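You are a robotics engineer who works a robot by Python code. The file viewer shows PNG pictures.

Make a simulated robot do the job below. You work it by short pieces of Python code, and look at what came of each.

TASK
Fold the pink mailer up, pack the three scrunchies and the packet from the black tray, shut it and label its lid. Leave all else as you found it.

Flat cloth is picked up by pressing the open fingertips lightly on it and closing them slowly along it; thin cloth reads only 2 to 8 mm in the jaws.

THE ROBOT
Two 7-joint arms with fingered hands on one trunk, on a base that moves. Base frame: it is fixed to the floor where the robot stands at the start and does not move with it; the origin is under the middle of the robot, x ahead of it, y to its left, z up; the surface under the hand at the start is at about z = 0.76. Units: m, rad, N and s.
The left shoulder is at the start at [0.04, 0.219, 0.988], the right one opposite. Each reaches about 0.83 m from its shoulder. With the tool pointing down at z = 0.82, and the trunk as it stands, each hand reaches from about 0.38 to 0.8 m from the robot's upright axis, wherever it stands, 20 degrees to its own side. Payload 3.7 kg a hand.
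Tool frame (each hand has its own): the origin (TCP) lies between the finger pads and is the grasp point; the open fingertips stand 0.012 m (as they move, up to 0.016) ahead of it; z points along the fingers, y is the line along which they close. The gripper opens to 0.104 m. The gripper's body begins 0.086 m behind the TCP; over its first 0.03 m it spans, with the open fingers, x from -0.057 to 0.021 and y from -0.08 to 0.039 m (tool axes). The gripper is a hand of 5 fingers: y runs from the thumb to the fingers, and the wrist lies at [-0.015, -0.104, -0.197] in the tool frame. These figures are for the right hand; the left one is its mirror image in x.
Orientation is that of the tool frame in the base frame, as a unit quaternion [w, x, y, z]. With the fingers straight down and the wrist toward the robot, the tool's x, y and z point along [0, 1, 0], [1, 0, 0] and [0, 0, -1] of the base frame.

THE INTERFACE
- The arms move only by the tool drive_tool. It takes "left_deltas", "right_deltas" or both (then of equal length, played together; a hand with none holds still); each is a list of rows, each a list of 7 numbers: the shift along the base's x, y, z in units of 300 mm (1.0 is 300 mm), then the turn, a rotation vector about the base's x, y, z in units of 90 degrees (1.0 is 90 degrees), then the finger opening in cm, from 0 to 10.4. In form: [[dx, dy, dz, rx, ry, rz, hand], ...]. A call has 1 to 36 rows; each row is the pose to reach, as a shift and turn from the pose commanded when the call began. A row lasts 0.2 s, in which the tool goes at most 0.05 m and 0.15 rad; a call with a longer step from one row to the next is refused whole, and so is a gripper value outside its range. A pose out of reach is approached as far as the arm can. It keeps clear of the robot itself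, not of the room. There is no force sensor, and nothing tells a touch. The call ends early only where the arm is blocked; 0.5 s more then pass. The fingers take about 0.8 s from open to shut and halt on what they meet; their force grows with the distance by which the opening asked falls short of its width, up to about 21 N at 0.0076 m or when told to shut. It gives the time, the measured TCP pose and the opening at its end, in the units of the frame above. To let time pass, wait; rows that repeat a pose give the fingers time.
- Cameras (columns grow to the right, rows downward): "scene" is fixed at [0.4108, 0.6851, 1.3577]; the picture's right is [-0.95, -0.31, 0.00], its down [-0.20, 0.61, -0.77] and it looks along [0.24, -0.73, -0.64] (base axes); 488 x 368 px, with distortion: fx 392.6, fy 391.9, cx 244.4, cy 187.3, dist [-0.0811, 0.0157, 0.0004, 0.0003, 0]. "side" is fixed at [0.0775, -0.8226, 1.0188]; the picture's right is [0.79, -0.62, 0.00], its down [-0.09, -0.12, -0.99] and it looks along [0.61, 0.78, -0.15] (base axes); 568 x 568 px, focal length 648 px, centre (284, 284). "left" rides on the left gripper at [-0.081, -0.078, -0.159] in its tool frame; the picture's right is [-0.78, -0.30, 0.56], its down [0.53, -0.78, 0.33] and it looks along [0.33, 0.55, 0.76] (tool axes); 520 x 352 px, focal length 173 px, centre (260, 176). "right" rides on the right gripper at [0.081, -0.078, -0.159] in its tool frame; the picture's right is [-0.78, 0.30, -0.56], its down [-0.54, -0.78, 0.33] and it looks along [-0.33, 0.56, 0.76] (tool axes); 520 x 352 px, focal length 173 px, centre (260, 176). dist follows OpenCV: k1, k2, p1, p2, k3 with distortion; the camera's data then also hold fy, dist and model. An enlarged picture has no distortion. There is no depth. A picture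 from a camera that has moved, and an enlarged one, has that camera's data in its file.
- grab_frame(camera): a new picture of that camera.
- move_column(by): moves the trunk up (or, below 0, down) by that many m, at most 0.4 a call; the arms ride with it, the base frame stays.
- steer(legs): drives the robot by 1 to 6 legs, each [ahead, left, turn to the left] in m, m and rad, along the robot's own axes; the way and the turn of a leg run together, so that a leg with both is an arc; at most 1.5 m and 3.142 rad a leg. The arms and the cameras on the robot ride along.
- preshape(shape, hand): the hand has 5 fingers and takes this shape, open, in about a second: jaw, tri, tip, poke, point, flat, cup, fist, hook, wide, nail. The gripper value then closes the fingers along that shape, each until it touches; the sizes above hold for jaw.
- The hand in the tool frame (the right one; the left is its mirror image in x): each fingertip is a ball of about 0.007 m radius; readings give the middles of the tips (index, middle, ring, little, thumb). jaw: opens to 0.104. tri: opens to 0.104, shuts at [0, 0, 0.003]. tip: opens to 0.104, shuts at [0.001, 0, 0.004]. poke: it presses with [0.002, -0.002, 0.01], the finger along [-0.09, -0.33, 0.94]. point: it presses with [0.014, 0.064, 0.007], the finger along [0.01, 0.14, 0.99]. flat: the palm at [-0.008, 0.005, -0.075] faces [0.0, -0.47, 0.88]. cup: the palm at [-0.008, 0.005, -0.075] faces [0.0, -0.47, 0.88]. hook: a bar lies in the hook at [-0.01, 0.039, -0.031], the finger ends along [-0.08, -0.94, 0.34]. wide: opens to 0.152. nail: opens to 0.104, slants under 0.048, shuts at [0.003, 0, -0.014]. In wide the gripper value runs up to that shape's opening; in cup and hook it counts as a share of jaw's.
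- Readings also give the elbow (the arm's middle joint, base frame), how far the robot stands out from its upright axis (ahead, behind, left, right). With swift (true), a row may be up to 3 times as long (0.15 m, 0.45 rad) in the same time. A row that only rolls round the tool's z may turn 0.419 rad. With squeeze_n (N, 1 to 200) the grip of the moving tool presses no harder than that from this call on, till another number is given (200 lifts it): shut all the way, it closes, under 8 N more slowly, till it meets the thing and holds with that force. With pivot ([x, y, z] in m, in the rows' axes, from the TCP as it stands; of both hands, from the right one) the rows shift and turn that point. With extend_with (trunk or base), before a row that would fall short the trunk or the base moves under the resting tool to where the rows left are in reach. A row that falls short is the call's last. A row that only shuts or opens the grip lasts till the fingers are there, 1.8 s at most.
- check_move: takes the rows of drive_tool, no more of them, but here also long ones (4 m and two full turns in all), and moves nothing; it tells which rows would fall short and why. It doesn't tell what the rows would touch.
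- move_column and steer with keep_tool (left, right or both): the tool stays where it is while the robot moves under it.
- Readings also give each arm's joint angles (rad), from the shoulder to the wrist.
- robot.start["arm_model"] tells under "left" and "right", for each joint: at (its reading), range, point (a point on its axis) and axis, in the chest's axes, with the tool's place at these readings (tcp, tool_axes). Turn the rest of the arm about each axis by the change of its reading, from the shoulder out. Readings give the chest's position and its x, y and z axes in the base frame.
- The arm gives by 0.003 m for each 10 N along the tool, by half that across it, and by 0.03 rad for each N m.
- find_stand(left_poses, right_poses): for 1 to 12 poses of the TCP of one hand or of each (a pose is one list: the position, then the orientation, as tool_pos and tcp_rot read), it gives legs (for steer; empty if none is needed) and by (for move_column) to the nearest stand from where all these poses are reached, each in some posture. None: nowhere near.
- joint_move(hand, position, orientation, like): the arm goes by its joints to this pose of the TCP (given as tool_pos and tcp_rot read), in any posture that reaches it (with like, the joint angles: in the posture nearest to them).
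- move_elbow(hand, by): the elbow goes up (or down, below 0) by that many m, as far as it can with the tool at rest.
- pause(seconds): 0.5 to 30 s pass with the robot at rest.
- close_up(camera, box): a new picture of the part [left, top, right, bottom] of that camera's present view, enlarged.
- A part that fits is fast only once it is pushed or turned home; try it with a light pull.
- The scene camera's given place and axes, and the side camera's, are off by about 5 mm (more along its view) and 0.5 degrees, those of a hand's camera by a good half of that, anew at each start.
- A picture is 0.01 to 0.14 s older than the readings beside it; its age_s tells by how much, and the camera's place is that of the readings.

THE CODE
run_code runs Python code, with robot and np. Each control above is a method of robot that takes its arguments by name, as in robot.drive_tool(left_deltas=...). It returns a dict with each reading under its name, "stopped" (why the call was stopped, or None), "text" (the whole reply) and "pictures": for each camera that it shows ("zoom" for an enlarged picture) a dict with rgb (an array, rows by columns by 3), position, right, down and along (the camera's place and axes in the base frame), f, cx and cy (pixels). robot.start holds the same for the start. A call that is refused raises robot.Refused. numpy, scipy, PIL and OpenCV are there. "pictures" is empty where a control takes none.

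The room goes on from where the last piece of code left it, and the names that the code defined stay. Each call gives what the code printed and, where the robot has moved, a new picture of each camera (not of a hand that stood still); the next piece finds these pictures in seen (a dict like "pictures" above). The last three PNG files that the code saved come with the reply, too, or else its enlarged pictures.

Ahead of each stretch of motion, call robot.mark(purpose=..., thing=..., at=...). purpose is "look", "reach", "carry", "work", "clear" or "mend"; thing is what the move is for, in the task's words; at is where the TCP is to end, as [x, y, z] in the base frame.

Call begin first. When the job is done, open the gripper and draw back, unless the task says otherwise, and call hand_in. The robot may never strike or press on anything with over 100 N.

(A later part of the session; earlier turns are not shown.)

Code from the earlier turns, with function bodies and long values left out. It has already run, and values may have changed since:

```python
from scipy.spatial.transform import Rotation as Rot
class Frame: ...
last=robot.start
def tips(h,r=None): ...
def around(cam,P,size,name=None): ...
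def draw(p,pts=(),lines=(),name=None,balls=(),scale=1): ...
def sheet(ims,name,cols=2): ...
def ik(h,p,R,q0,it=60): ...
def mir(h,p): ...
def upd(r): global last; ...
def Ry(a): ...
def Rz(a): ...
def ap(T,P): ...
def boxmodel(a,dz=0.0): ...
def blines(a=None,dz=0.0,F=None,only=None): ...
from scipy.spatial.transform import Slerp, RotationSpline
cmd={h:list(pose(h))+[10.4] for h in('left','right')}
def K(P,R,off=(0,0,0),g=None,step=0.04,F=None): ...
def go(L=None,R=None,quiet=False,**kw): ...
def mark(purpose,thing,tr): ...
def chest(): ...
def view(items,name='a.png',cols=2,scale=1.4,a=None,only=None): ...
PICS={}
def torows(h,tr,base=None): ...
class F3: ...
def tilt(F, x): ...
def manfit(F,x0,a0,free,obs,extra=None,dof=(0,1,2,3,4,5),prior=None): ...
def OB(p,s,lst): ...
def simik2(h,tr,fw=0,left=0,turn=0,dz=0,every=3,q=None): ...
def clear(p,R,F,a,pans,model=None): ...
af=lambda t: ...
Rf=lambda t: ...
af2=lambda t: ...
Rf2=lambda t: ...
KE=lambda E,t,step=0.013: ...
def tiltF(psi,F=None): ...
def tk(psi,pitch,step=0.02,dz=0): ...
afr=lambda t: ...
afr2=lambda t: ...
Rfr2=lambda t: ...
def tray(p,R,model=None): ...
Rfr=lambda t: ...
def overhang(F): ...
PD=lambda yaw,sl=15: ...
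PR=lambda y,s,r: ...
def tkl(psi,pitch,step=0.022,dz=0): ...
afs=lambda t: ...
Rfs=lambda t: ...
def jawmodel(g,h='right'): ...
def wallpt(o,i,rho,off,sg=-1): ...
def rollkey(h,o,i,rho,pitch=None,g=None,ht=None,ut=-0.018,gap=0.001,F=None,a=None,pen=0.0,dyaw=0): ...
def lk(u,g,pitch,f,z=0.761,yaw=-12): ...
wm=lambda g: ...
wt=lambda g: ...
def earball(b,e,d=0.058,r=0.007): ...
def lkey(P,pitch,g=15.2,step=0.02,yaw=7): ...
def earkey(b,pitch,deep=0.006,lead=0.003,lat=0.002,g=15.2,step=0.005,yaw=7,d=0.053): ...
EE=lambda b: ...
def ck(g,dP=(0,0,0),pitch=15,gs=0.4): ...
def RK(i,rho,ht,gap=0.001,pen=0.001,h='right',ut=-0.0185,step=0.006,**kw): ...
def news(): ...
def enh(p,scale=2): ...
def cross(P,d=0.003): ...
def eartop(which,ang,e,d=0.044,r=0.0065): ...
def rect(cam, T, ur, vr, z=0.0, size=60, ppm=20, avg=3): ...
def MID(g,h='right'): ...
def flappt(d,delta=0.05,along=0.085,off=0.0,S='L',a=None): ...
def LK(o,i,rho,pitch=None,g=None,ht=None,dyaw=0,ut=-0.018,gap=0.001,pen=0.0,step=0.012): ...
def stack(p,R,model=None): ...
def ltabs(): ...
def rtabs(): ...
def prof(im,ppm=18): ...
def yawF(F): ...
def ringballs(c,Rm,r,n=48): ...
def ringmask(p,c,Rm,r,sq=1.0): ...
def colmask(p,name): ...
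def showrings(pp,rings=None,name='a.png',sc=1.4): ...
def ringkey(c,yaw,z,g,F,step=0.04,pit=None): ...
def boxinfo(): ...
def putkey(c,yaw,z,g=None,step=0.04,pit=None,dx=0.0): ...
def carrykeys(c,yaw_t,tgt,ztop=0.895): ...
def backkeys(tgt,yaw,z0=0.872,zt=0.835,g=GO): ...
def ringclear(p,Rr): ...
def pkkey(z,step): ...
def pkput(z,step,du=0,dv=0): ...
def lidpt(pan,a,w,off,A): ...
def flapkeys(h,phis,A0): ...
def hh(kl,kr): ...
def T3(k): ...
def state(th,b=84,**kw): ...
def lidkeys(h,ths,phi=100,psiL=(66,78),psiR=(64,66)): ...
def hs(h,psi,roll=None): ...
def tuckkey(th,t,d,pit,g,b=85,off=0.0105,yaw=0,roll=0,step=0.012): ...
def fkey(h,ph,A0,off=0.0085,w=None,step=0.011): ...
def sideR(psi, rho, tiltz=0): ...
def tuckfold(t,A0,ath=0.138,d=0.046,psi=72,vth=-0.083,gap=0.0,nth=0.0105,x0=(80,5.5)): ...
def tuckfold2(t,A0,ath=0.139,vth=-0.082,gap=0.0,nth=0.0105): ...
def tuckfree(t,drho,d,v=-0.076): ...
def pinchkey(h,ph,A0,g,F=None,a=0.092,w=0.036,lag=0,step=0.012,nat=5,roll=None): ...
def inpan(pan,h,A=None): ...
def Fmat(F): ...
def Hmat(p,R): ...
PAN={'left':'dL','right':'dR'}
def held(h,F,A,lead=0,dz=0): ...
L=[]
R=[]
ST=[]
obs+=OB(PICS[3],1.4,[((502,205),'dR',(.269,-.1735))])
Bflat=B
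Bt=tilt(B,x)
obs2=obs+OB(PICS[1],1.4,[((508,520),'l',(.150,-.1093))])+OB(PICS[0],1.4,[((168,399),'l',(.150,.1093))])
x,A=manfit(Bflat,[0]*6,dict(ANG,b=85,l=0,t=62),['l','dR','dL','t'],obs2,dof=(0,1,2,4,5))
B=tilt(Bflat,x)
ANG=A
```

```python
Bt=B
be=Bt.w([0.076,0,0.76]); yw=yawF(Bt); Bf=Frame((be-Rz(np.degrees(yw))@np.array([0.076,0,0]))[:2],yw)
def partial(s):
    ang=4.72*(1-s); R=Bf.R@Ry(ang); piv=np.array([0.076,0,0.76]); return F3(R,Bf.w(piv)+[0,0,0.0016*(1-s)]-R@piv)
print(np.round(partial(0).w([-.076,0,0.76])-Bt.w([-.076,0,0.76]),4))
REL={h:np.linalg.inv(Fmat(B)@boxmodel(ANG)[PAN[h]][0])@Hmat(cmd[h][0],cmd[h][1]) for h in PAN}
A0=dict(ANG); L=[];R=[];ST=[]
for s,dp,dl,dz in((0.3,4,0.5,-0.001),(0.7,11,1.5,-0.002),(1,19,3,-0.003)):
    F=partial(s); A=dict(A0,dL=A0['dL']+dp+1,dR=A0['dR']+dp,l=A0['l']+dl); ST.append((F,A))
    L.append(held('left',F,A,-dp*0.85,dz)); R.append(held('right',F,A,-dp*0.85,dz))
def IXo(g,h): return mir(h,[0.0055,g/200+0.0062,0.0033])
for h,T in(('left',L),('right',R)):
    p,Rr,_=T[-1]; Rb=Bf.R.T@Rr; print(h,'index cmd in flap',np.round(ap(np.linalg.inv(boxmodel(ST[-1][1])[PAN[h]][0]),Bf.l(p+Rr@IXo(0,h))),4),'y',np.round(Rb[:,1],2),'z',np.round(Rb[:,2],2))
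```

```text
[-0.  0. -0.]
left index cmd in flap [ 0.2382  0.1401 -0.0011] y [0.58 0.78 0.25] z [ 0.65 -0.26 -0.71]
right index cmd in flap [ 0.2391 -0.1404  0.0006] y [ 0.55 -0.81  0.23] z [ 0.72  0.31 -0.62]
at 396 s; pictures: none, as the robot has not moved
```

```python
ROLL={'left':34,'right':42}
A1=dict(ST[-1][1]); 
def ixrow(h,F,A,a,w,off,R,g,dz=0):
    k=K(lidpt(PAN[h],a,w,off,A)+[0,0,dz],R,IXo(g,h),g=g,F=F); return T3(k)
L2=[];R2=[];ST2=[]
sl={h:Slerp([0,1],Rot.from_matrix([Bf.R.T@T[-1][1],Ry(-3)@hs(h,58,ROLL[h])])) for h,T in(('left',L),('right',R))}
for s,ph,g_,w in((0.1,83,0.9,0.0305),(0.3,90,2.0,0.030),(0.55,96,3.3,0.029),(0.8,100,4.6,0.028),(1,102,5.6,0.027)):
    A=dict(A1,dL=ph,dR=ph,l=A1['l']+1.5*s); ST2.append((Bf,A))
    L2.append(ixrow('left',Bf,A,0.0895,w,0.0005,sl['left'](s).as_matrix(),g_,-0.001)); R2.append(ixrow('right',Bf,A,0.0905,w,0.0005,sl['right'](s).as_matrix(),g_,-0.001))
for a_,b_,(F,A) in list(zip(L+L2,R+R2,ST+ST2)):
    def thclear(h,t):
        m=jawmodel(t[2],h); idx=[i for i in range(len(m[0])) if m[3][m[2][i]].startswith(('th','palm'))]
        mm=(m[0][idx],m[1][idx],m[2][idx],m[3]); sh=F.R@np.array([0,0.005*(1 if h=='left' else -1),0])
        return clear(t[0]+sh,t[1],F,A,[PAN[h],'t'],mm)
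    print(A['dL'].__round__(),a_[2],hh(a_,b_),thclear('left',a_),thclear('right',b_))
r=robot.check_move(left_deltas=torows('left',L+L2),right_deltas=torows('right',R+R2)); print(r['text'].split('\n')[0])
simik2('left',L+L2); simik2('right',R+R2)
for h,T in(('left',L+L2),('right',R+R2)): print([round(float(np.degrees(Rot.from_matrix(b_[1]@a_[1].T).magnitude())),1) for a_,b_ in zip([cmd[h]]+T,T)],[np.round(Bf.l(t[0]+t[1]@IXo(t[2],h)),4).tolist() for t in [cmd[h]]+T])
```

```text
62 0.0 (88, 'cam', 'cam') {'dL': (-4.4, 'th'), 't': (54.3, 'palm'), 'table': (155.1, 'th')} {'dR': (-2.3, 'th'), 't': (62.0, 'th3'), 'table': (155.8, 'th')}
69 0.0 (74, 'cam', 'cam') {'dL': (-4.8, 'th'), 't': (51.5, 'palm'), 'table': (152.3, 'th')} {'dR': (-2.8, 'th'), 't': (59.4, 'palm'), 'table': (153.0, 'th')}
77 0.0 (59, 'cam', 'cam') {'dL': (-5.4, 'th'), 't': (48.0, 'palm'), 'table': (149.2, 'th')} {'dR': (-3.3, 'th'), 't': (55.8, 'palm'), 'table': (149.8, 'th')}
83 0.9 (58, 'cam', 'cam') {'dL': (1.2, 'th'), 't': (43.3, 'palm'), 'table': (147.6, 'th')} {'dR': (2.0, 'th2'), 't': (52.7, 'palm'), 'table': (148.4, 'th')}
90 2.0 (66, 'cam', 'cam') {'dL': (4.2, 'th2'), 't': (38.3, 'palm'), 'table': (146.3, 'th')} {'dR': (4.8, 'th2'), 't': (48.1, 'palm'), 'table': (147.2, 'th')}
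96 3.3 (81, 'cam', 'cam') {'dL': (7.9, 'th2'), 't': (33.4, 'palm'), 'table': (146.1, 'th')} {'dR': (8.2, 'th2'), 't': (43.6, 'palm'), 'table': (146.9, 'th')}
100 4.6 (99, 'cam', 'cam') {'dL': (15.5, 'th'), 't': (29.8, 'palm'), 'table': (147.4, 'th')} {'dR': (15.8, 'th'), 't': (40.4, 'palm'), 'table': (148.0, 'th')}
102 5.6 (116, 'cam', 'cam') {'dL': (23.0, 'th'), 't': (27.9, 'palm'), 'table': (149.6, 'th')} {'dR': (23.0, 'th'), 't': (38.8, 'palm'), 'table': (149.9, 'th')}
every row is in reach
0 [ 1.24  0.69 -1.37  2.13  0.3  -1.71  2.29] err 0.000 0.00 elb [-0.22  0.38  1.02] wr [-0.15  0.1   1.05] d 0.330
3 [ 1.16  0.65 -1.38  2.2   0.13 -1.79  2.34] err 0.000 0.00 elb [-0.22  0.37  1.  ] wr [-0.18  0.08  1.03] d 0.312
6 [ 1.17  0.75 -1.27  2.23  0.42 -1.55  2.14] err 0.000 0.00 elb [-0.23  0.4   1.01] wr [-0.17  0.12  1.06] d 0.305
7 [ 1.17  0.78 -1.24  2.23  0.52 -1.48  2.07] err 0.000 0.00 elb [-0.24  0.4   1.01] wr [-0.16  0.13  1.07] d 0.306
0 [ 0.91  0.56 -1.08  2.15  0.   -1.77  2.16] err 0.000 0.00 elb [-0.23 -0.4   0.94] wr [-0.16 -0.13  1.03] d 0.325
3 [ 0.82  0.52 -1.1   2.2  -0.18 -1.79  2.17] err 0.000 0.00 elb [-0.25 -0.39  0.91] wr [-0.19 -0.12  1.01] d 0.312
6 [ 0.81  0.62 -0.95  2.26  0.18 -1.58  2.01] err 0.000 0.00 elb [-0.26 -0.41  0.92] wr [-0.18 -0.16  1.04] d 0.297
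7 [ 0.82  0.66 -0.92  2.26  0.3  -1.51  1.95] err 0.000 0.00 elb [-0.26 -0.43  0.93] wr [-0.18 -0.17  1.05] d 0.297
[2.5, 3.1, 3.2, 2.5, 4.9, 6.1, 6.1, 4.9] [[0.0767, 0.1291, 0.9299], [0.0702, 0.1264, 0.9285], [0.0613, 0.1224, 0.9263], [0.0534, 0.1175, 0.9237], [0.0528, 0.1135, 0.9239], [0.0525, 0.1098, 0.9237], [0.053, 0.1068, 0.9235], [0.0537, 0.1049, 0.9234], [0.0544, 0.1042, 0.9232]]
[2.0, 3.1, 3.2, 2.6, 5.2, 6.5, 6.5, 5.2] [[0.0748, -0.1266, 0.9311], [0.0688, -0.1243, 0.9295], [0.0602, -0.1201, 0.9272], [0.0527, -0.1152, 0.9246], [0.0528, -0.1135, 0.9249], [0.0525, -0.1098, 0.9247], [0.053, -0.1068, 0.9245], [0.0537, -0.1049, 0.9244], [0.0543, -0.1042, 0.9242]]
at 396 s; pictures: scene, side
```

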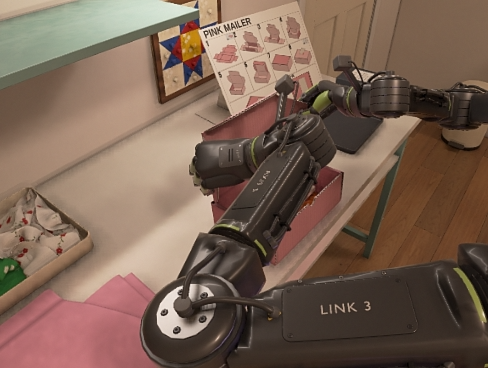

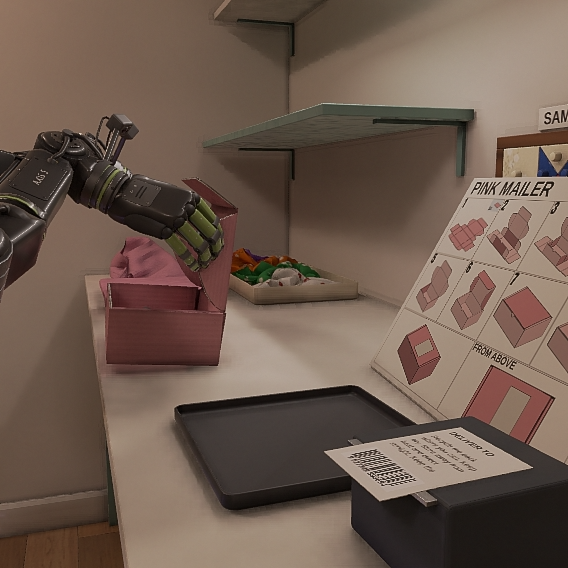

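```python
mark('work','lid flaps of the pink mailer',R+R2)
ok=go(L=L+L2,R=R+R2)
B=tilt(Bf,[0]*6); ANG=dict(ST2[-1][1])
print(inpan('dL','left')); print(inpan('dR','right'))
view([('scene',(0.05,0,0.89),190),('side',(0.03,-0.12,0.89),260),('left',(0.05,0.05,0.89),400),('right',(0.05,-0.05,0.89),400)],a=ANG)
```

```text
>> left joints allow a turn about the tool's z of: [6.283, -1.222]
  >> right joints allow a turn about the tool's z of: [1.222, -6.283]
left tcp [0.0085 0.0906 0.9161] err mm [-0.5 -0.8  1.5] rot [0.    0.001 0.002] w 0.0535 q [ 1.26  0.8  -1.33  2.23  0.55 -1.45  2.13] elb [-0.24  0.42  1.  ]
right tcp [ 0.0114 -0.0922  0.9156] err mm [ 2.3 -0.8  0.9] rot [ 0.006  0.001 -0.005] w 0.0551 q [ 0.92  0.71 -1.03  2.26  0.33 -1.49  2.05] elb [-0.24 -0.43  0.93]
[[ 0.242   0.1332 -0.0008]
 [ 0.2304  0.1401 -0.0121]
 [ 0.2238  0.1456 -0.0268]
 [ 0.2243  0.1497 -0.0462]
 [ 0.2349  0.2044  0.0197]]
[[ 0.2436 -0.1262 -0.0022]
 [ 0.2286 -0.1375 -0.0119]
 [ 0.2198 -0.1423 -0.0264]
 [ 0.2195 -0.1469 -0.0442]
 [ 0.2343 -0.2018  0.0193]]
at 398 s; pictures: scene, right, left, side, a.png
```

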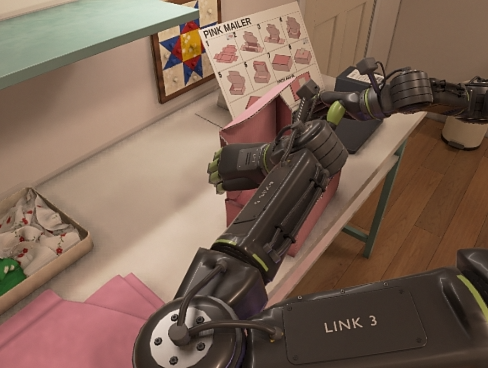

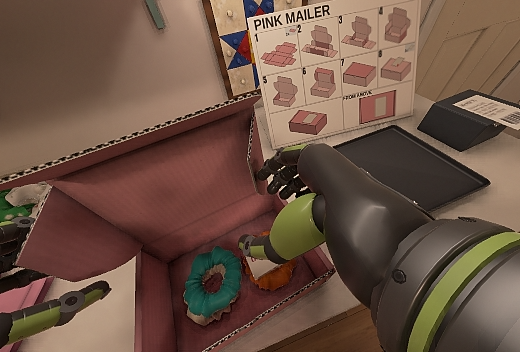

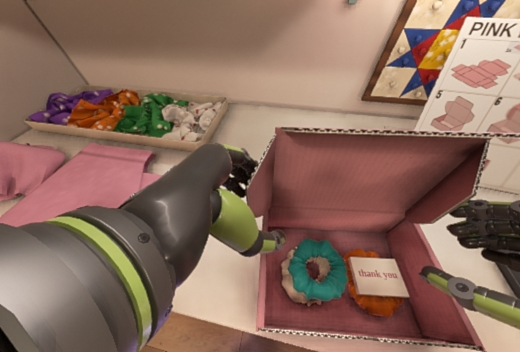

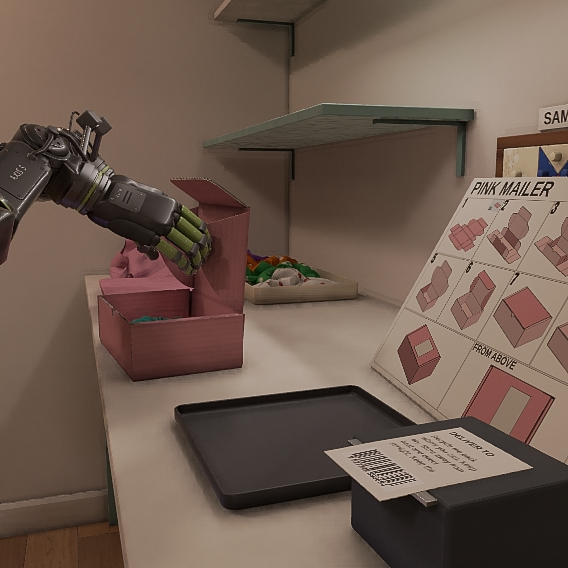

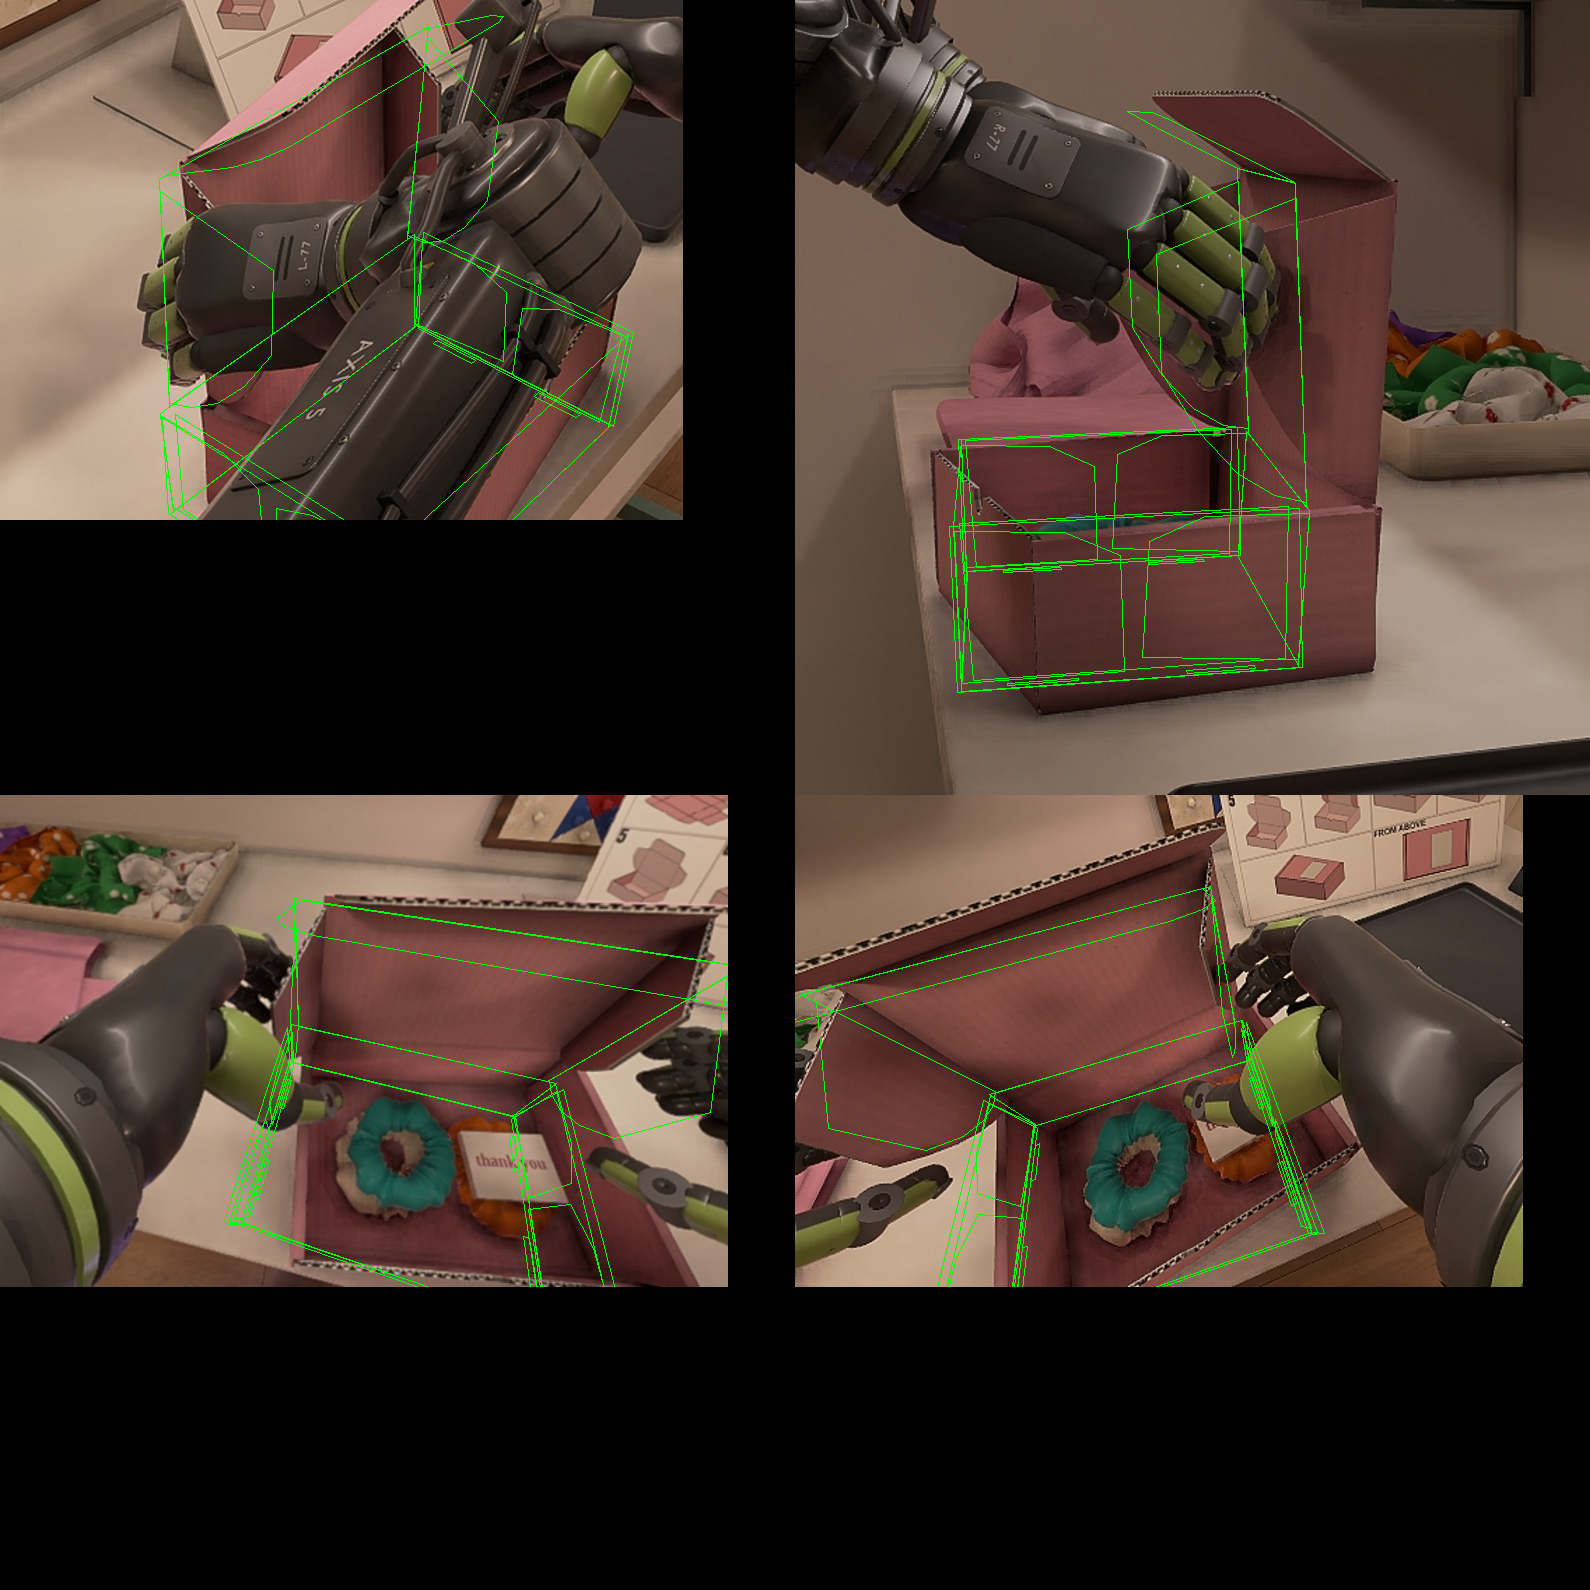

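```python
obs=OB(PICS[1],1.4,[((246,712),'oR',(-.0776,-.1195)),((237,543),'oR',(-.0776,-.195)),((578,668),'oR',(.0776,-.1195)),((137,452),'oL',(-.0776,.195)),((602,182),'l',(.300,-.1093)),((472,93),'t',(.369,-.085)),((363,94),'t',(.369,.085)),((498,223),'dR',(.269,-.1735)),((580,503),'l',(.150,-.1093))])
obs+=OB(PICS[0],1.4,[((181,161),'l',(.300,.1093)),((439,88),'dR',(.269,-.1735))])
obs+=OB(PICS[2],1.4,[((689,213),'dR',(.269,-.1735)),((273,214),'dL',(.269,.1735)),((293,467),'oL',(-.0776,.195))])
obs+=OB(PICS[3],1.4,[((48,198),'dL',(.293,.1093)),((92,371),'dL',(.215,.1735)),((567,355),'oR',(-.0776,-.195)),((408,146),'dR',(.269,-.1735))])
x,A=manfit(B,[0.01,-0.02,0,0,0,12],dict(ANG,b=85,l=0,dL=65,dR=110),['l','dR','dL','t'],obs,dof=(0,1,5),prior={'dL':100,'dR':100})
B=tilt(B,x); ANG=A; boxinfo()
print(inpan('dL','left')); print(inpan('dR','right'))
view([('scene',(0.05,0,0.89),190),('side',(0.03,-0.12,0.89),260),('left',(0.05,0.05,0.89),400),('right',(0.05,-0.05,0.89),400)],a=ANG)
```

```text
x [ 0.0103 -0.0312  0.      0.      0.     11.5968] {'l': -1.2, 'dR': 119.8, 'dL': 66.4, 't': 60.3} res mm [  0.6   1.3   1.6   0.1   1.9   0.9   0.5   1.7   4.    1.2   1.1   0.8   2.1   1.4 -14.7   7.3   0.7   2.8  -4.5   2.4  -2.4  -3.8  -3.9   4.8
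  -2.7  -1.5  -2.2   6.9   3.5  -1.7   3.1  -1.3  -0.8  -2.3   1.6   0.4]
box [-0.0172 -0.0465  0.7615] 10.9 margins [0.042, 0.009]
[[ 0.2401  0.1325 -0.006 ]
 [ 0.2276  0.142  -0.014 ]
 [ 0.2203  0.1522 -0.0255]
 [ 0.2203  0.1638 -0.0416]
 [ 0.2242  0.1878  0.0412]]
[[ 0.2378 -0.1689 -0.0073]
 [ 0.2211 -0.1773 -0.0171]
 [ 0.2112 -0.1794 -0.0315]
 [ 0.2095 -0.182  -0.0497]
 [ 0.2208 -0.2449  0.0067]]
at 398 s; pictures: a.png
```

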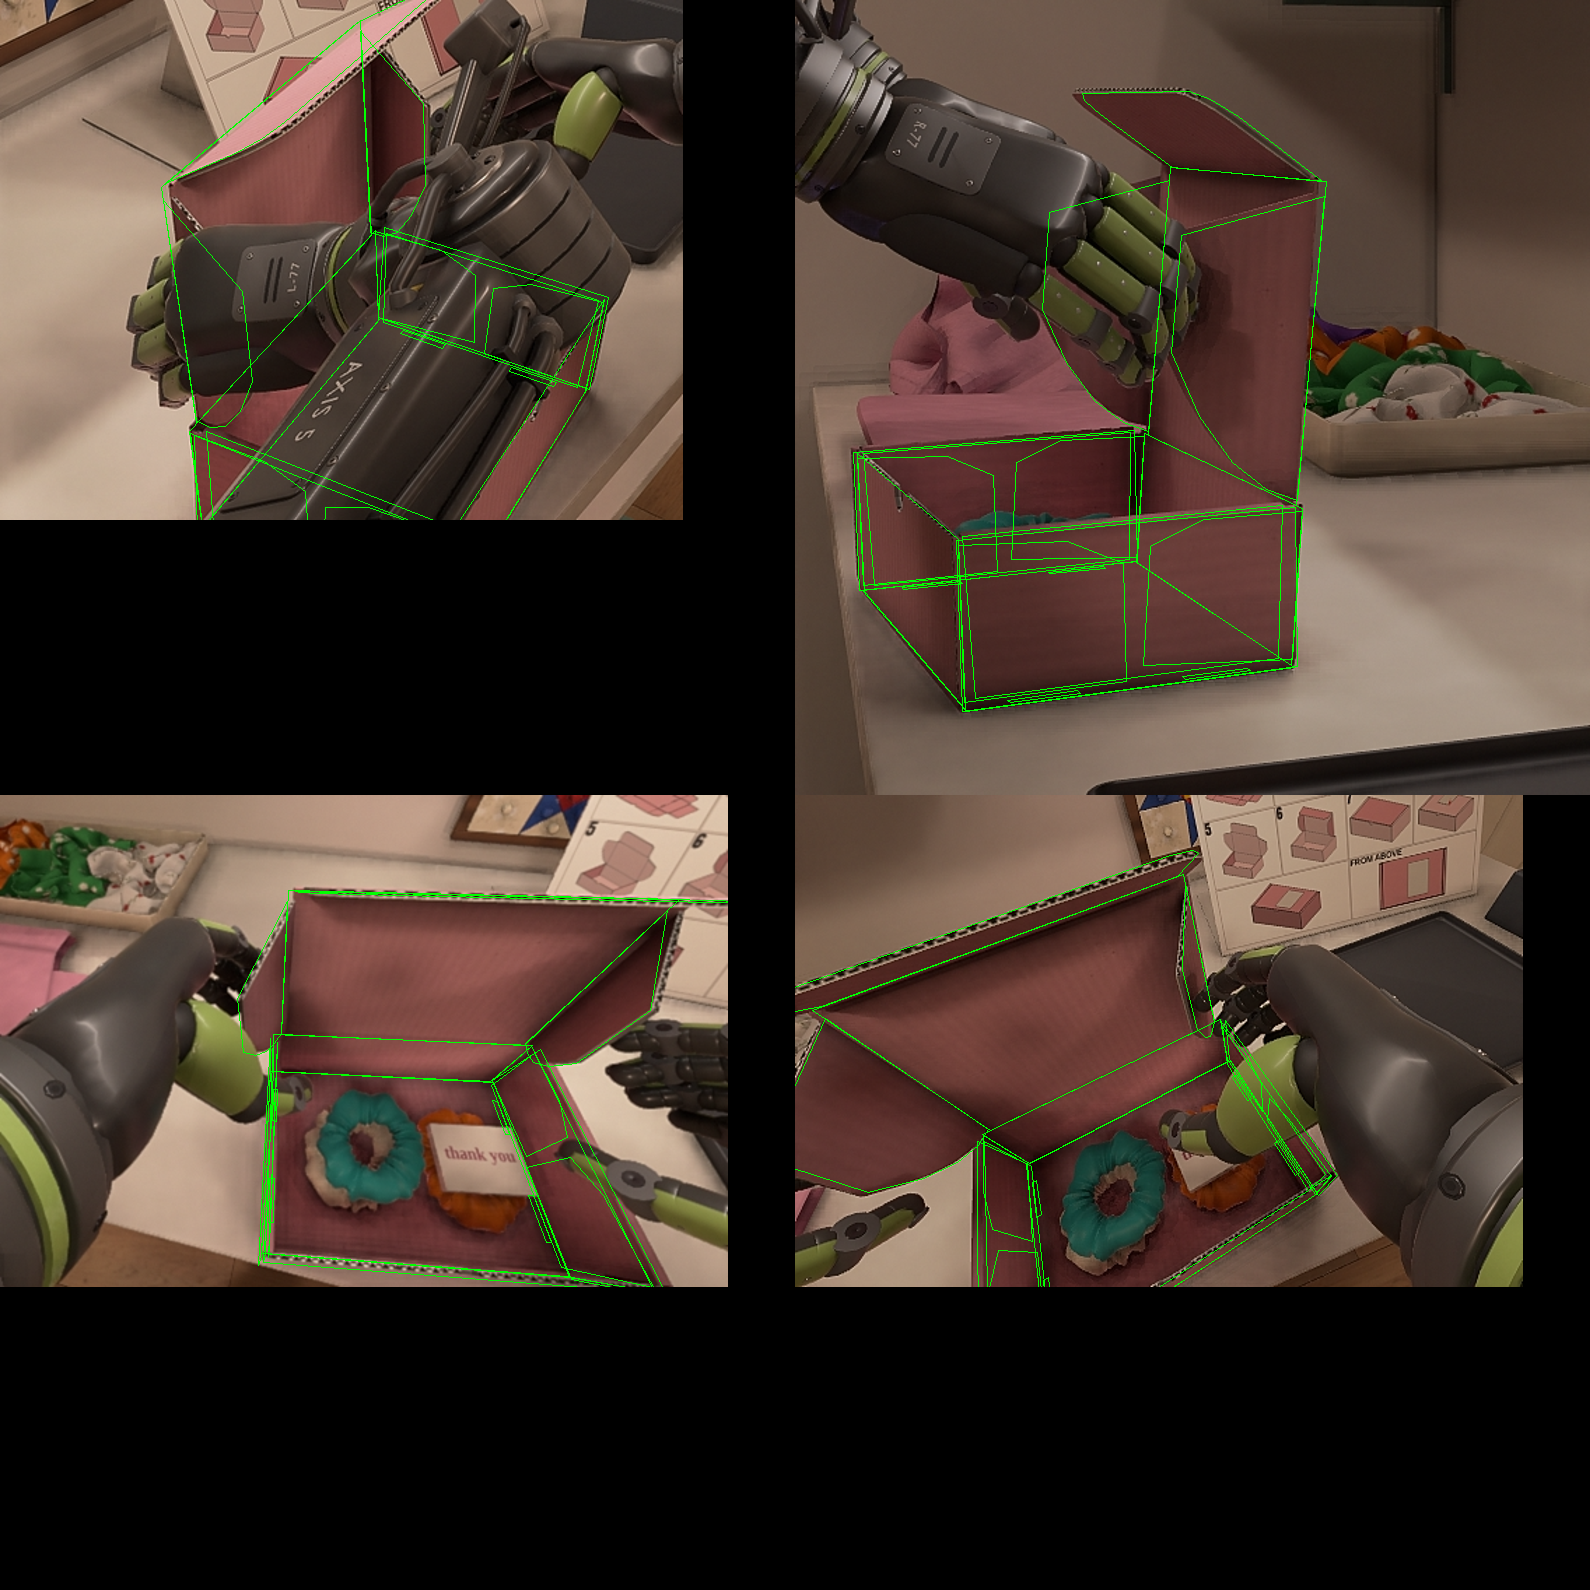

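```python
ROLL={'left':42,'right':42}; GW={'left':10.4,'right':10.4}
def IXo(g,h):
    y=g/200+0.0062-(0.001*g/10.4 if h=='left' else 0); return mir(h,[0.006,y,0.0033])
def fclear(h,t,F,A,pans,skip=()):
    m=jawmodel(t[2]-(0.4 if h=='left' else 0),h); idx=[i for i in range(len(m[0])) if m[3][m[2][i]] not in skip]
    o=clear(t[0],t[1],F,A,pans,(m[0][idx],m[1][idx],m[2][idx],m[3])); o.pop('table'); return o
for psi in(50,56):
  print('psi',psi); TL=[];TR=[]
  for th in(-6,15,35,50):
    A=state(th,b=85,dL=97,dR=97,t=61)
    a_=ixrow('left',B,A,0.104,0.045,0.006,hs('left',psi,ROLL['left']),10.4); b_=ixrow('right',B,A,0.104,0.045,0.006,hs('right',psi,ROLL['right']),10.4); TL.append(a_);TR.append(b_)
    print(th,hh(a_,b_),fclear('left',a_,B,A,['oL','t','f','dL'],('ix','ix2')),fclear('right',b_,B,A,['oR','t','f'],('ix','ix2')))
  simik2('left',TL); simik2('right',TR)
```

```text
psi 50
-6 (60, 'th', 'th') {'oL': (78.5, 'ring'), 't': (43.0, 'ix3'), 'f': (99.0, 'th'), 'dL': (7.2, 'mid')} {'oR': (78.6, 'ring'), 't': (43.0, 'ix3'), 'f': (98.4, 'th')}
15 (60, 'th', 'th') {'oL': (59.3, 'ring'), 't': (29.5, 'palm'), 'f': (74.6, 'th'), 'dL': (7.7, 'mid')} {'oR': (59.4, 'ring'), 't': (29.5, 'palm'), 'f': (74.7, 'th')}
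35 (60, 'th', 'th') {'oL': (30.5, 'ring'), 't': (17.6, 'palm'), 'f': (49.9, 'lit'), 'dL': (8.0, 'mid')} {'oR': (30.6, 'ring'), 't': (17.4, 'palm'), 'f': (50.6, 'lit')}
50 (60, 'th', 'th') {'oL': (6.8, 'ring'), 't': (16.3, 'palm'), 'f': (28.7, 'lit'), 'dL': (8.2, 'mid')} {'oR': (7.3, 'ring'), 't': (15.9, 'palm'), 'f': (29.5, 'lit')}
0 [ 1.24  0.48 -1.33  2.26  0.42 -1.96  2.53] err 0.000 0.00 elb [-0.19  0.32  1.01] wr [-0.21  0.04  1.08] d 0.297
1 [ 1.24  0.45 -1.43  2.35  0.39 -2.01  2.66] err 0.008 0.04 elb [-0.18  0.31  1.01] wr [-0.24  0.03  1.06] d 0.273
2 [ 1.2   0.42 -1.55  2.39  0.31 -2.01  2.75] err 0.017 0.08 elb [-0.18  0.31  0.99] wr [-0.27  0.03  1.03] d 0.262
3 [ 1.04  0.41 -1.53  2.38  0.13 -2.01  2.67] err 0.021 0.09 elb [-0.2   0.3   0.95] wr [-0.28  0.03  1.  ] d 0.264
0 [ 0.97  0.78 -0.96  2.24  0.54 -1.43  1.95] err 0.000 0.00 elb [-0.26 -0.46  0.97] wr [-0.16 -0.2   1.08] d 0.301
3 [ 0.68  0.92 -1.04  2.45  0.24 -1.36  2.09] err 0.000 0.00 elb [-0.32 -0.49  0.95] wr [-0.24 -0.21  1.  ] d 0.246
psi 56
-6 (80, 'th', 'th') {'oL': (78.7, 'ring'), 't': (42.7, 'ix3'), 'f': (97.2, 'th'), 'dL': (7.9, 'mid')} {'oR': (78.8, 'ring'), 't': (42.6, 'ix3'), 'f': (96.6, 'th')}
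15 (80, 'th', 'th') {'oL': (59.5, 'ring'), 't': (31.1, 'ix3'), 'f': (75.2, 'th'), 'dL': (8.4, 'mid')} {'oR': (59.7, 'ring'), 't': (31.1, 'ix3'), 'f': (75.5, 'th')}
35 (80, 'th', 'th') {'oL': (31.0, 'ring'), 't': (21.5, 'palm'), 'f': (53.7, 'lit'), 'dL': (8.7, 'mid')} {'oR': (31.2, 'ring'), 't': (21.4, 'palm'), 'f': (54.5, 'lit')}
50 (80, 'th', 'th') {'oL': (8.1, 'ring'), 't': (21.1, 'palm'), 'f': (31.4, 'ring'), 'dL': (8.9, 'mid')} {'oR': (8.5, 'ring'), 't': (20.7, 'palm'), 'f': (32.4, 'ring')}
0 [ 1.24  0.57 -1.32  2.31  0.44 -1.84  2.46] err 0.000 0.00 elb [-0.2   0.35  1.01] wr [-0.21  0.06  1.08] d 0.284
3 [ 1.03  0.5  -1.53  2.44  0.12 -1.98  2.59] err 0.000 0.00 elb [-0.22  0.33  0.95] wr [-0.28  0.05  1.  ] d 0.249
0 [ 0.97  0.85 -0.95  2.23  0.63 -1.29  1.85] err 0.000 0.00 elb [-0.27 -0.47  0.98] wr [-0.16 -0.22  1.08] d 0.305
3 [ 0.67  1.   -1.01  2.43  0.33 -1.19  2.  ] err 0.000 0.00 elb [-0.34 -0.5   0.96] wr [-0.23 -0.23  1.  ] d 0.250
at 398 s; pictures: none, as the robot has not moved
```

```python
def simq(h,tr):
    c,Rc=chest(); q=np.array(last[h+'_joint angles']); Q=[];E=0
    for p,Rr,g_ in tr:
        q,e,er=ik(h,Rc.T@(p-c),Rc.T@Rr,q,60); Q.append(q.copy()); E=max(E,e)
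    return np.array(Q),E
for h,opts in(('left',[(58,55),(62,55),(58,62),(64,62),(66,50)]),('right',[(54,50),(58,50),(58,58)])):
  for psi,roll in opts:
    T=[];C=[]
    for th in(-6,15,35,50):
        A=state(th,b=85,dL=97,dR=97,t=61); t=ixrow(h,B,A,0.106,0.045,0.006,hs(h,psi,roll),10.4); T.append(t)
        C.append(fclear(h,t,B,A,['o'+h[0].upper(),'t',PAN[h]],('ix','ix2')))
    Q,E=simq(h,T); Rb=hs(h,psi,roll); n=np.array([0.12,-0.99 if h=='left' else 0.99,0])@Rb
    print(h,psi,roll,'pad angle %.0f'%np.degrees(np.arctan2(-n[1],n[2])),'q4 %.2f q6 %.2f q7 %.2f'%(Q[:,3].max(),Q[:,5].min(),Q[:,6].max()),'err %.3f'%E,C[-1])
```

```text
left 58 55 pad angle 30 q4 2.50 q6 -1.79 q7 2.58 err 0.000 {'oL': (2.4, 'ring'), 't': (31.3, 'palm'), 'dL': (6.7, 'mid')}
left 62 55 pad angle 25 q4 2.51 q6 -1.65 q7 2.53 err 0.004 {'oL': (3.0, 'ring'), 't': (34.4, 'ix3'), 'dL': (6.9, 'mid')}
left 58 62 pad angle 28 q4 2.49 q6 -1.68 q7 2.62 err 0.000 {'oL': (-1.3, 'ring'), 't': (36.6, 'palm'), 'dL': (5.1, 'mid')}
left 64 62 pad angle 21 q4 2.51 q6 -1.48 q7 2.57 err 0.003 {'oL': (-0.5, 'ring'), 't': (39.7, 'th3'), 'dL': (5.5, 'mid')}
left 66 50 pad angle 22 q4 2.51 q6 -1.65 q7 2.45 err 0.009 {'oL': (6.2, 'ring'), 't': (32.8, 'ix3'), 'dL': (8.2, 'mid')}
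right 54 50 pad angle 36 q4 2.44 q6 -1.17 q7 2.12 err 0.000 {'oR': (4.8, 'ring'), 't': (24.2, 'palm'), 'dR': (7.8, 'mid')}
right 58 50 pad angle 31 q4 2.42 q6 -1.07 q7 2.06 err 0.000 {'oR': (5.4, 'ring'), 't': (27.6, 'palm'), 'dR': (8.1, 'mid')}
right 58 58 pad angle 29 q4 2.40 q6 -0.89 q7 2.18 err 0.000 {'oR': (1.3, 'ring'), 't': (33.2, 'palm'), 'dR': (6.5, 'mid')}
at 398 s; pictures: none, as the robot has not moved
```

```python
PS=56; RO=45
cur={h:ap(np.linalg.inv(boxmodel(ANG)[PAN[h]][0]),B.l(cmd[h][0]+cmd[h][1]@IXo(cmd[h][2],h))) for h in PAN}; print(cur)
sl={h:Slerp([0,1],Rot.from_matrix([B.R.T@cmd[h][1],hs(h,PS,RO)])) for h in PAN}
L=[];R=[]
rows=[(0.08,64,0.0225,0.0055,114,0.058,0.0068,5.6),(0.25,59,0.0225,0.0060,102,0.056,0.007,5.6),(0.45,53,0.023,0.0065,88,0.054,0.007,5.6),(0.65,46,0.024,0.007,73,0.052,0.0075,5.6),(0.8,41,0.028,0.011,61,0.050,0.011,7.0),(0.93,41,0.038,0.019,58,0.047,0.019,8.8),(1,41,0.045,0.024,58,0.045,0.024,10.4)]
for s,pl,wl,ol,pr,wr,orr,g_ in rows:
    A=dict(ANG,dL=pl,dR=pr); da=max(0,(g_-5.6)/4.8)
    al=(cur['left'][0]-0.15)*(1-da)+0.104*da; ar=(cur['right'][0]-0.15)*(1-da)+0.104*da
    L.append(ixrow('left',B,A,al,wl,ol,sl['left'](s).as_matrix(),g_)); R.append(ixrow('right',B,A,ar,wr,orr,sl['right'](s).as_matrix(),g_))
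    print(hh(L[-1],R[-1]),fclear('left',L[-1],B,A,['dL','t'],('ix','ix2')),fclear('right',R[-1],B,A,['dR','t'],('ix','ix2')))
for h,T in(('left',L),('right',R)):
    Q,E=simq(h,T); print(h,np.round(Q[-1],2),E,[round(float(np.degrees(Rot.from_matrix(b_[1]@a_[1].T).magnitude())),1) for a_,b_ in zip([cmd[h]]+T,T)])
r=robot.check_move(left_deltas=torows('left',L),right_deltas=torows('right',R)); print(r['text'].split('\n')[0])
```

```text
{'left': array([ 0.2364,  0.1349, -0.0039]), 'right': array([ 0.233 , -0.1785, -0.006 ])}
(130, 'cam', 'cam') {'dL': (6.1, 'mid'), 't': (46.7, 'ix3')} {'dR': (9.1, 'mid'), 't': (56.7, 'palm')}
(149, 'cam', 'cam') {'dL': (5.2, 'mid'), 't': (49.1, 'ix3')} {'dR': (8.9, 'mid'), 't': (62.0, 'ix3')}
(166, 'th', 'th') {'dL': (3.9, 'mid'), 't': (52.1, 'ix3')} {'dR': (7.9, 'mid'), 't': (67.4, 'ix3')}
(181, 'th', 'th') {'dL': (2.3, 'mid'), 't': (55.3, 'ix3')} {'dR': (6.8, 'mid'), 't': (72.5, 'ix3')}
(182, 'th', 'th') {'dL': (4.9, 'mid'), 't': (58.0, 'ix3')} {'dR': (8.7, 'mid'), 't': (73.5, 'ix3')}
(180, 'th', 'th') {'dL': (12.7, 'mid'), 't': (66.7, 'ix3')} {'dR': (16.4, 'mid'), 't': (72.2, 'ix3')}
(173, 'th', 'th') {'dL': (17.4, 'mid2'), 't': (72.1, 'ix3')} {'dR': (21.5, 'mid'), 't': (70.2, 'ix3')}
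left [ 1.13  0.78 -1.22  2.32  0.4  -1.63  2.37] 1.5525286922944938e-05 [1.3, 2.8, 3.3, 3.3, 2.5, 2.1, 1.2]
right [ 0.92  0.95 -0.9   2.13  0.71 -1.09  1.76] 8.602246579173875e-06 [0.8, 1.7, 2.0, 2.0, 1.5, 1.3, 0.7]
every row is in reach
at 398 s; pictures: scene, side
```

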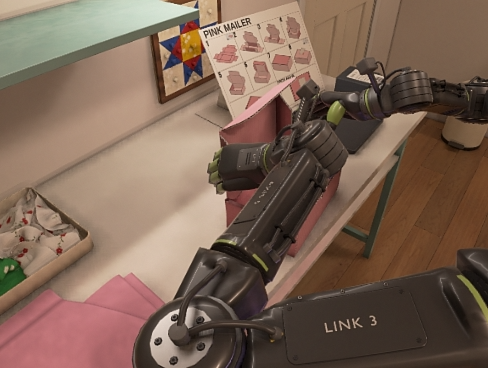

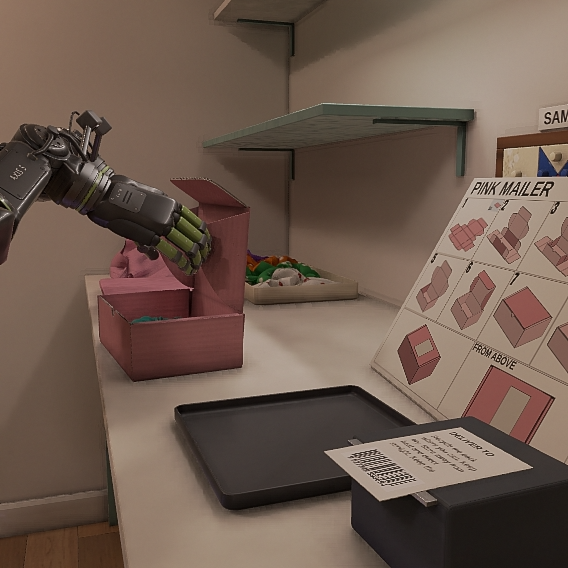

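```python
print(last['left_fingertips'],last['right_fingertips'],IXo(5.6,'right'))
r=upd(robot.pause(seconds=0.5)) if False else None
ims=[]
for cam,s in(('left',150),('right',200),('side',110),('scene',70)):
    p=around(cam,tips('right')[0],s); ims.append(draw(p,lines=blines(ANG,only=['dR']),balls=[(t,0.007) for t in tips('right')[:2]]+[(cmd['right'][0]+cmd['right'][1]@IXo(5.6,'right'),0.002)],scale=1.4))
sheet(ims,'a.png')
```

```text
[[-0.0069, 0.0381, 0.0019], [0.0104, 0.0351, 0.0039], [0.027, 0.0348, 0.0003], [0.0428, 0.0377, -0.0113], [0.0003, -0.036, 0.003]] [[0.0089, 0.0419, 0.0019], [-0.0107, 0.0343, 0.0038], [-0.0278, 0.0346, -0.0003], [-0.0414, 0.0365, -0.0126], [-0.0005, -0.0367, 0.003]] [0.006  0.0342 0.0033]
at 398 s; pictures: a.png
```

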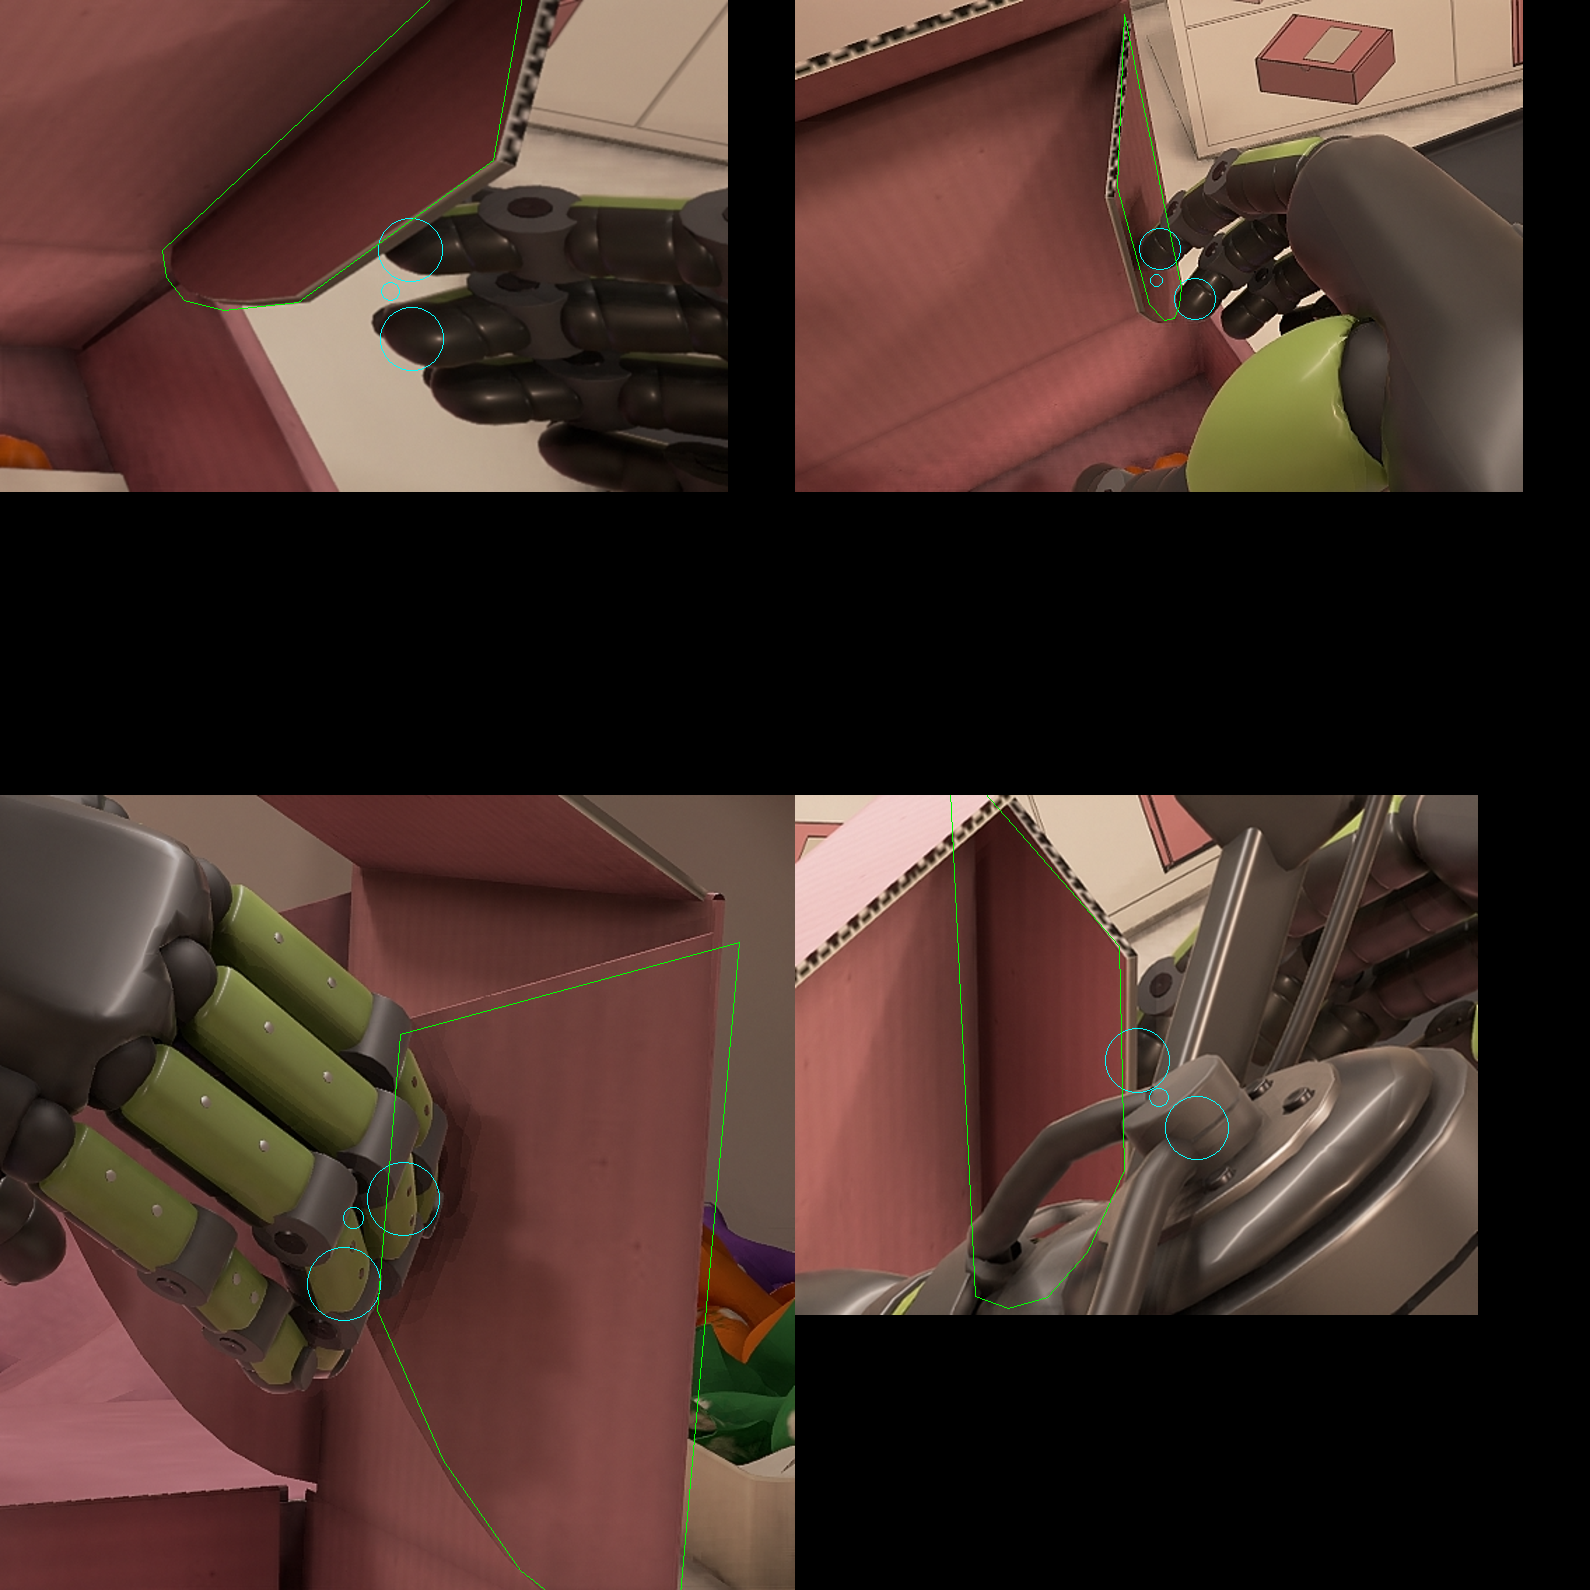

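```python
L=[];R=[]
rows=[(0.08,64,0.0255,0.004,114,0.0665,0.006,5.6),(0.25,59,0.025,0.005,102,0.063,0.006,5.6),(0.45,53,0.0245,0.006,88,0.059,0.0065,5.6),(0.65,46,0.0245,0.007,73,0.055,0.007,5.6),(0.8,41,0.028,0.011,61,0.051,0.011,7.0),(0.93,41,0.038,0.019,58,0.048,0.019,8.8),(1,41,0.046,0.024,58,0.046,0.024,10.4)]
for s,pl,wl,ol,pr,wr,orr,g_ in rows:
    A=dict(ANG,dL=pl,dR=pr); da=max(0,(g_-5.6)/4.8)
    al=(cur['left'][0]-0.15+0.003*s)*(1-da)+0.104*da; ar=(cur['right'][0]-0.15+0.004*s)*(1-da)+0.104*da
    L.append(ixrow('left',B,A,al,wl,ol,sl['left'](s).as_matrix(),g_)); R.append(ixrow('right',B,A,ar,wr,orr,sl['right'](s).as_matrix(),g_))
mark('mend','lid flaps of the pink mailer',R)
ok=go(L=L,R=R)
ANG.update(dL=45,dR=62)
print(last['left_fingertips'],last['right_fingertips'])
view([('scene',(0.05,0,0.89),190),('side',(0.03,-0.12,0.89),260),('left',(0.05,0.05,0.89),400),('right',(0.05,-0.05,0.89),400)],a=ANG)
```

```text
>> left joints allow a turn about the tool's z of: [6.283, -0.873]
  >> right joints allow a turn about the tool's z of: [1.745, -0.873]
left tcp [0.0299 0.1328 0.9402] err mm [-0.7 -0.4  2.2] rot [ 0.002 -0.004 -0.001] w 0.1055 q [ 1.21  0.8  -1.3   2.33  0.42 -1.62  2.41] elb [-0.13  0.49  1.02]
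right tcp [ 0.0178 -0.1284  0.9396] err mm [ 2.1 -1.5  0.1] rot [-0.    -0.001 -0.003] w 0.0975 q [ 0.94  0.97 -0.92  2.13  0.71 -1.08  1.78] elb [-0.36 -0.39  0.99]
[[-0.0062, 0.0584, 0.0033], [0.011, 0.0586, 0.0045], [0.0279, 0.0591, 0.0011], [0.042, 0.0524, -0.017], [0.0007, -0.0588, 0.0011]] [[0.0063, 0.0565, 0.0028], [-0.0112, 0.0592, 0.0038], [-0.0286, 0.0592, -0.0008], [-0.0432, 0.0566, -0.0194], [0.0001, -0.059, 0.0023]]
at 402 s; pictures: scene, right, left, side, a.png
```

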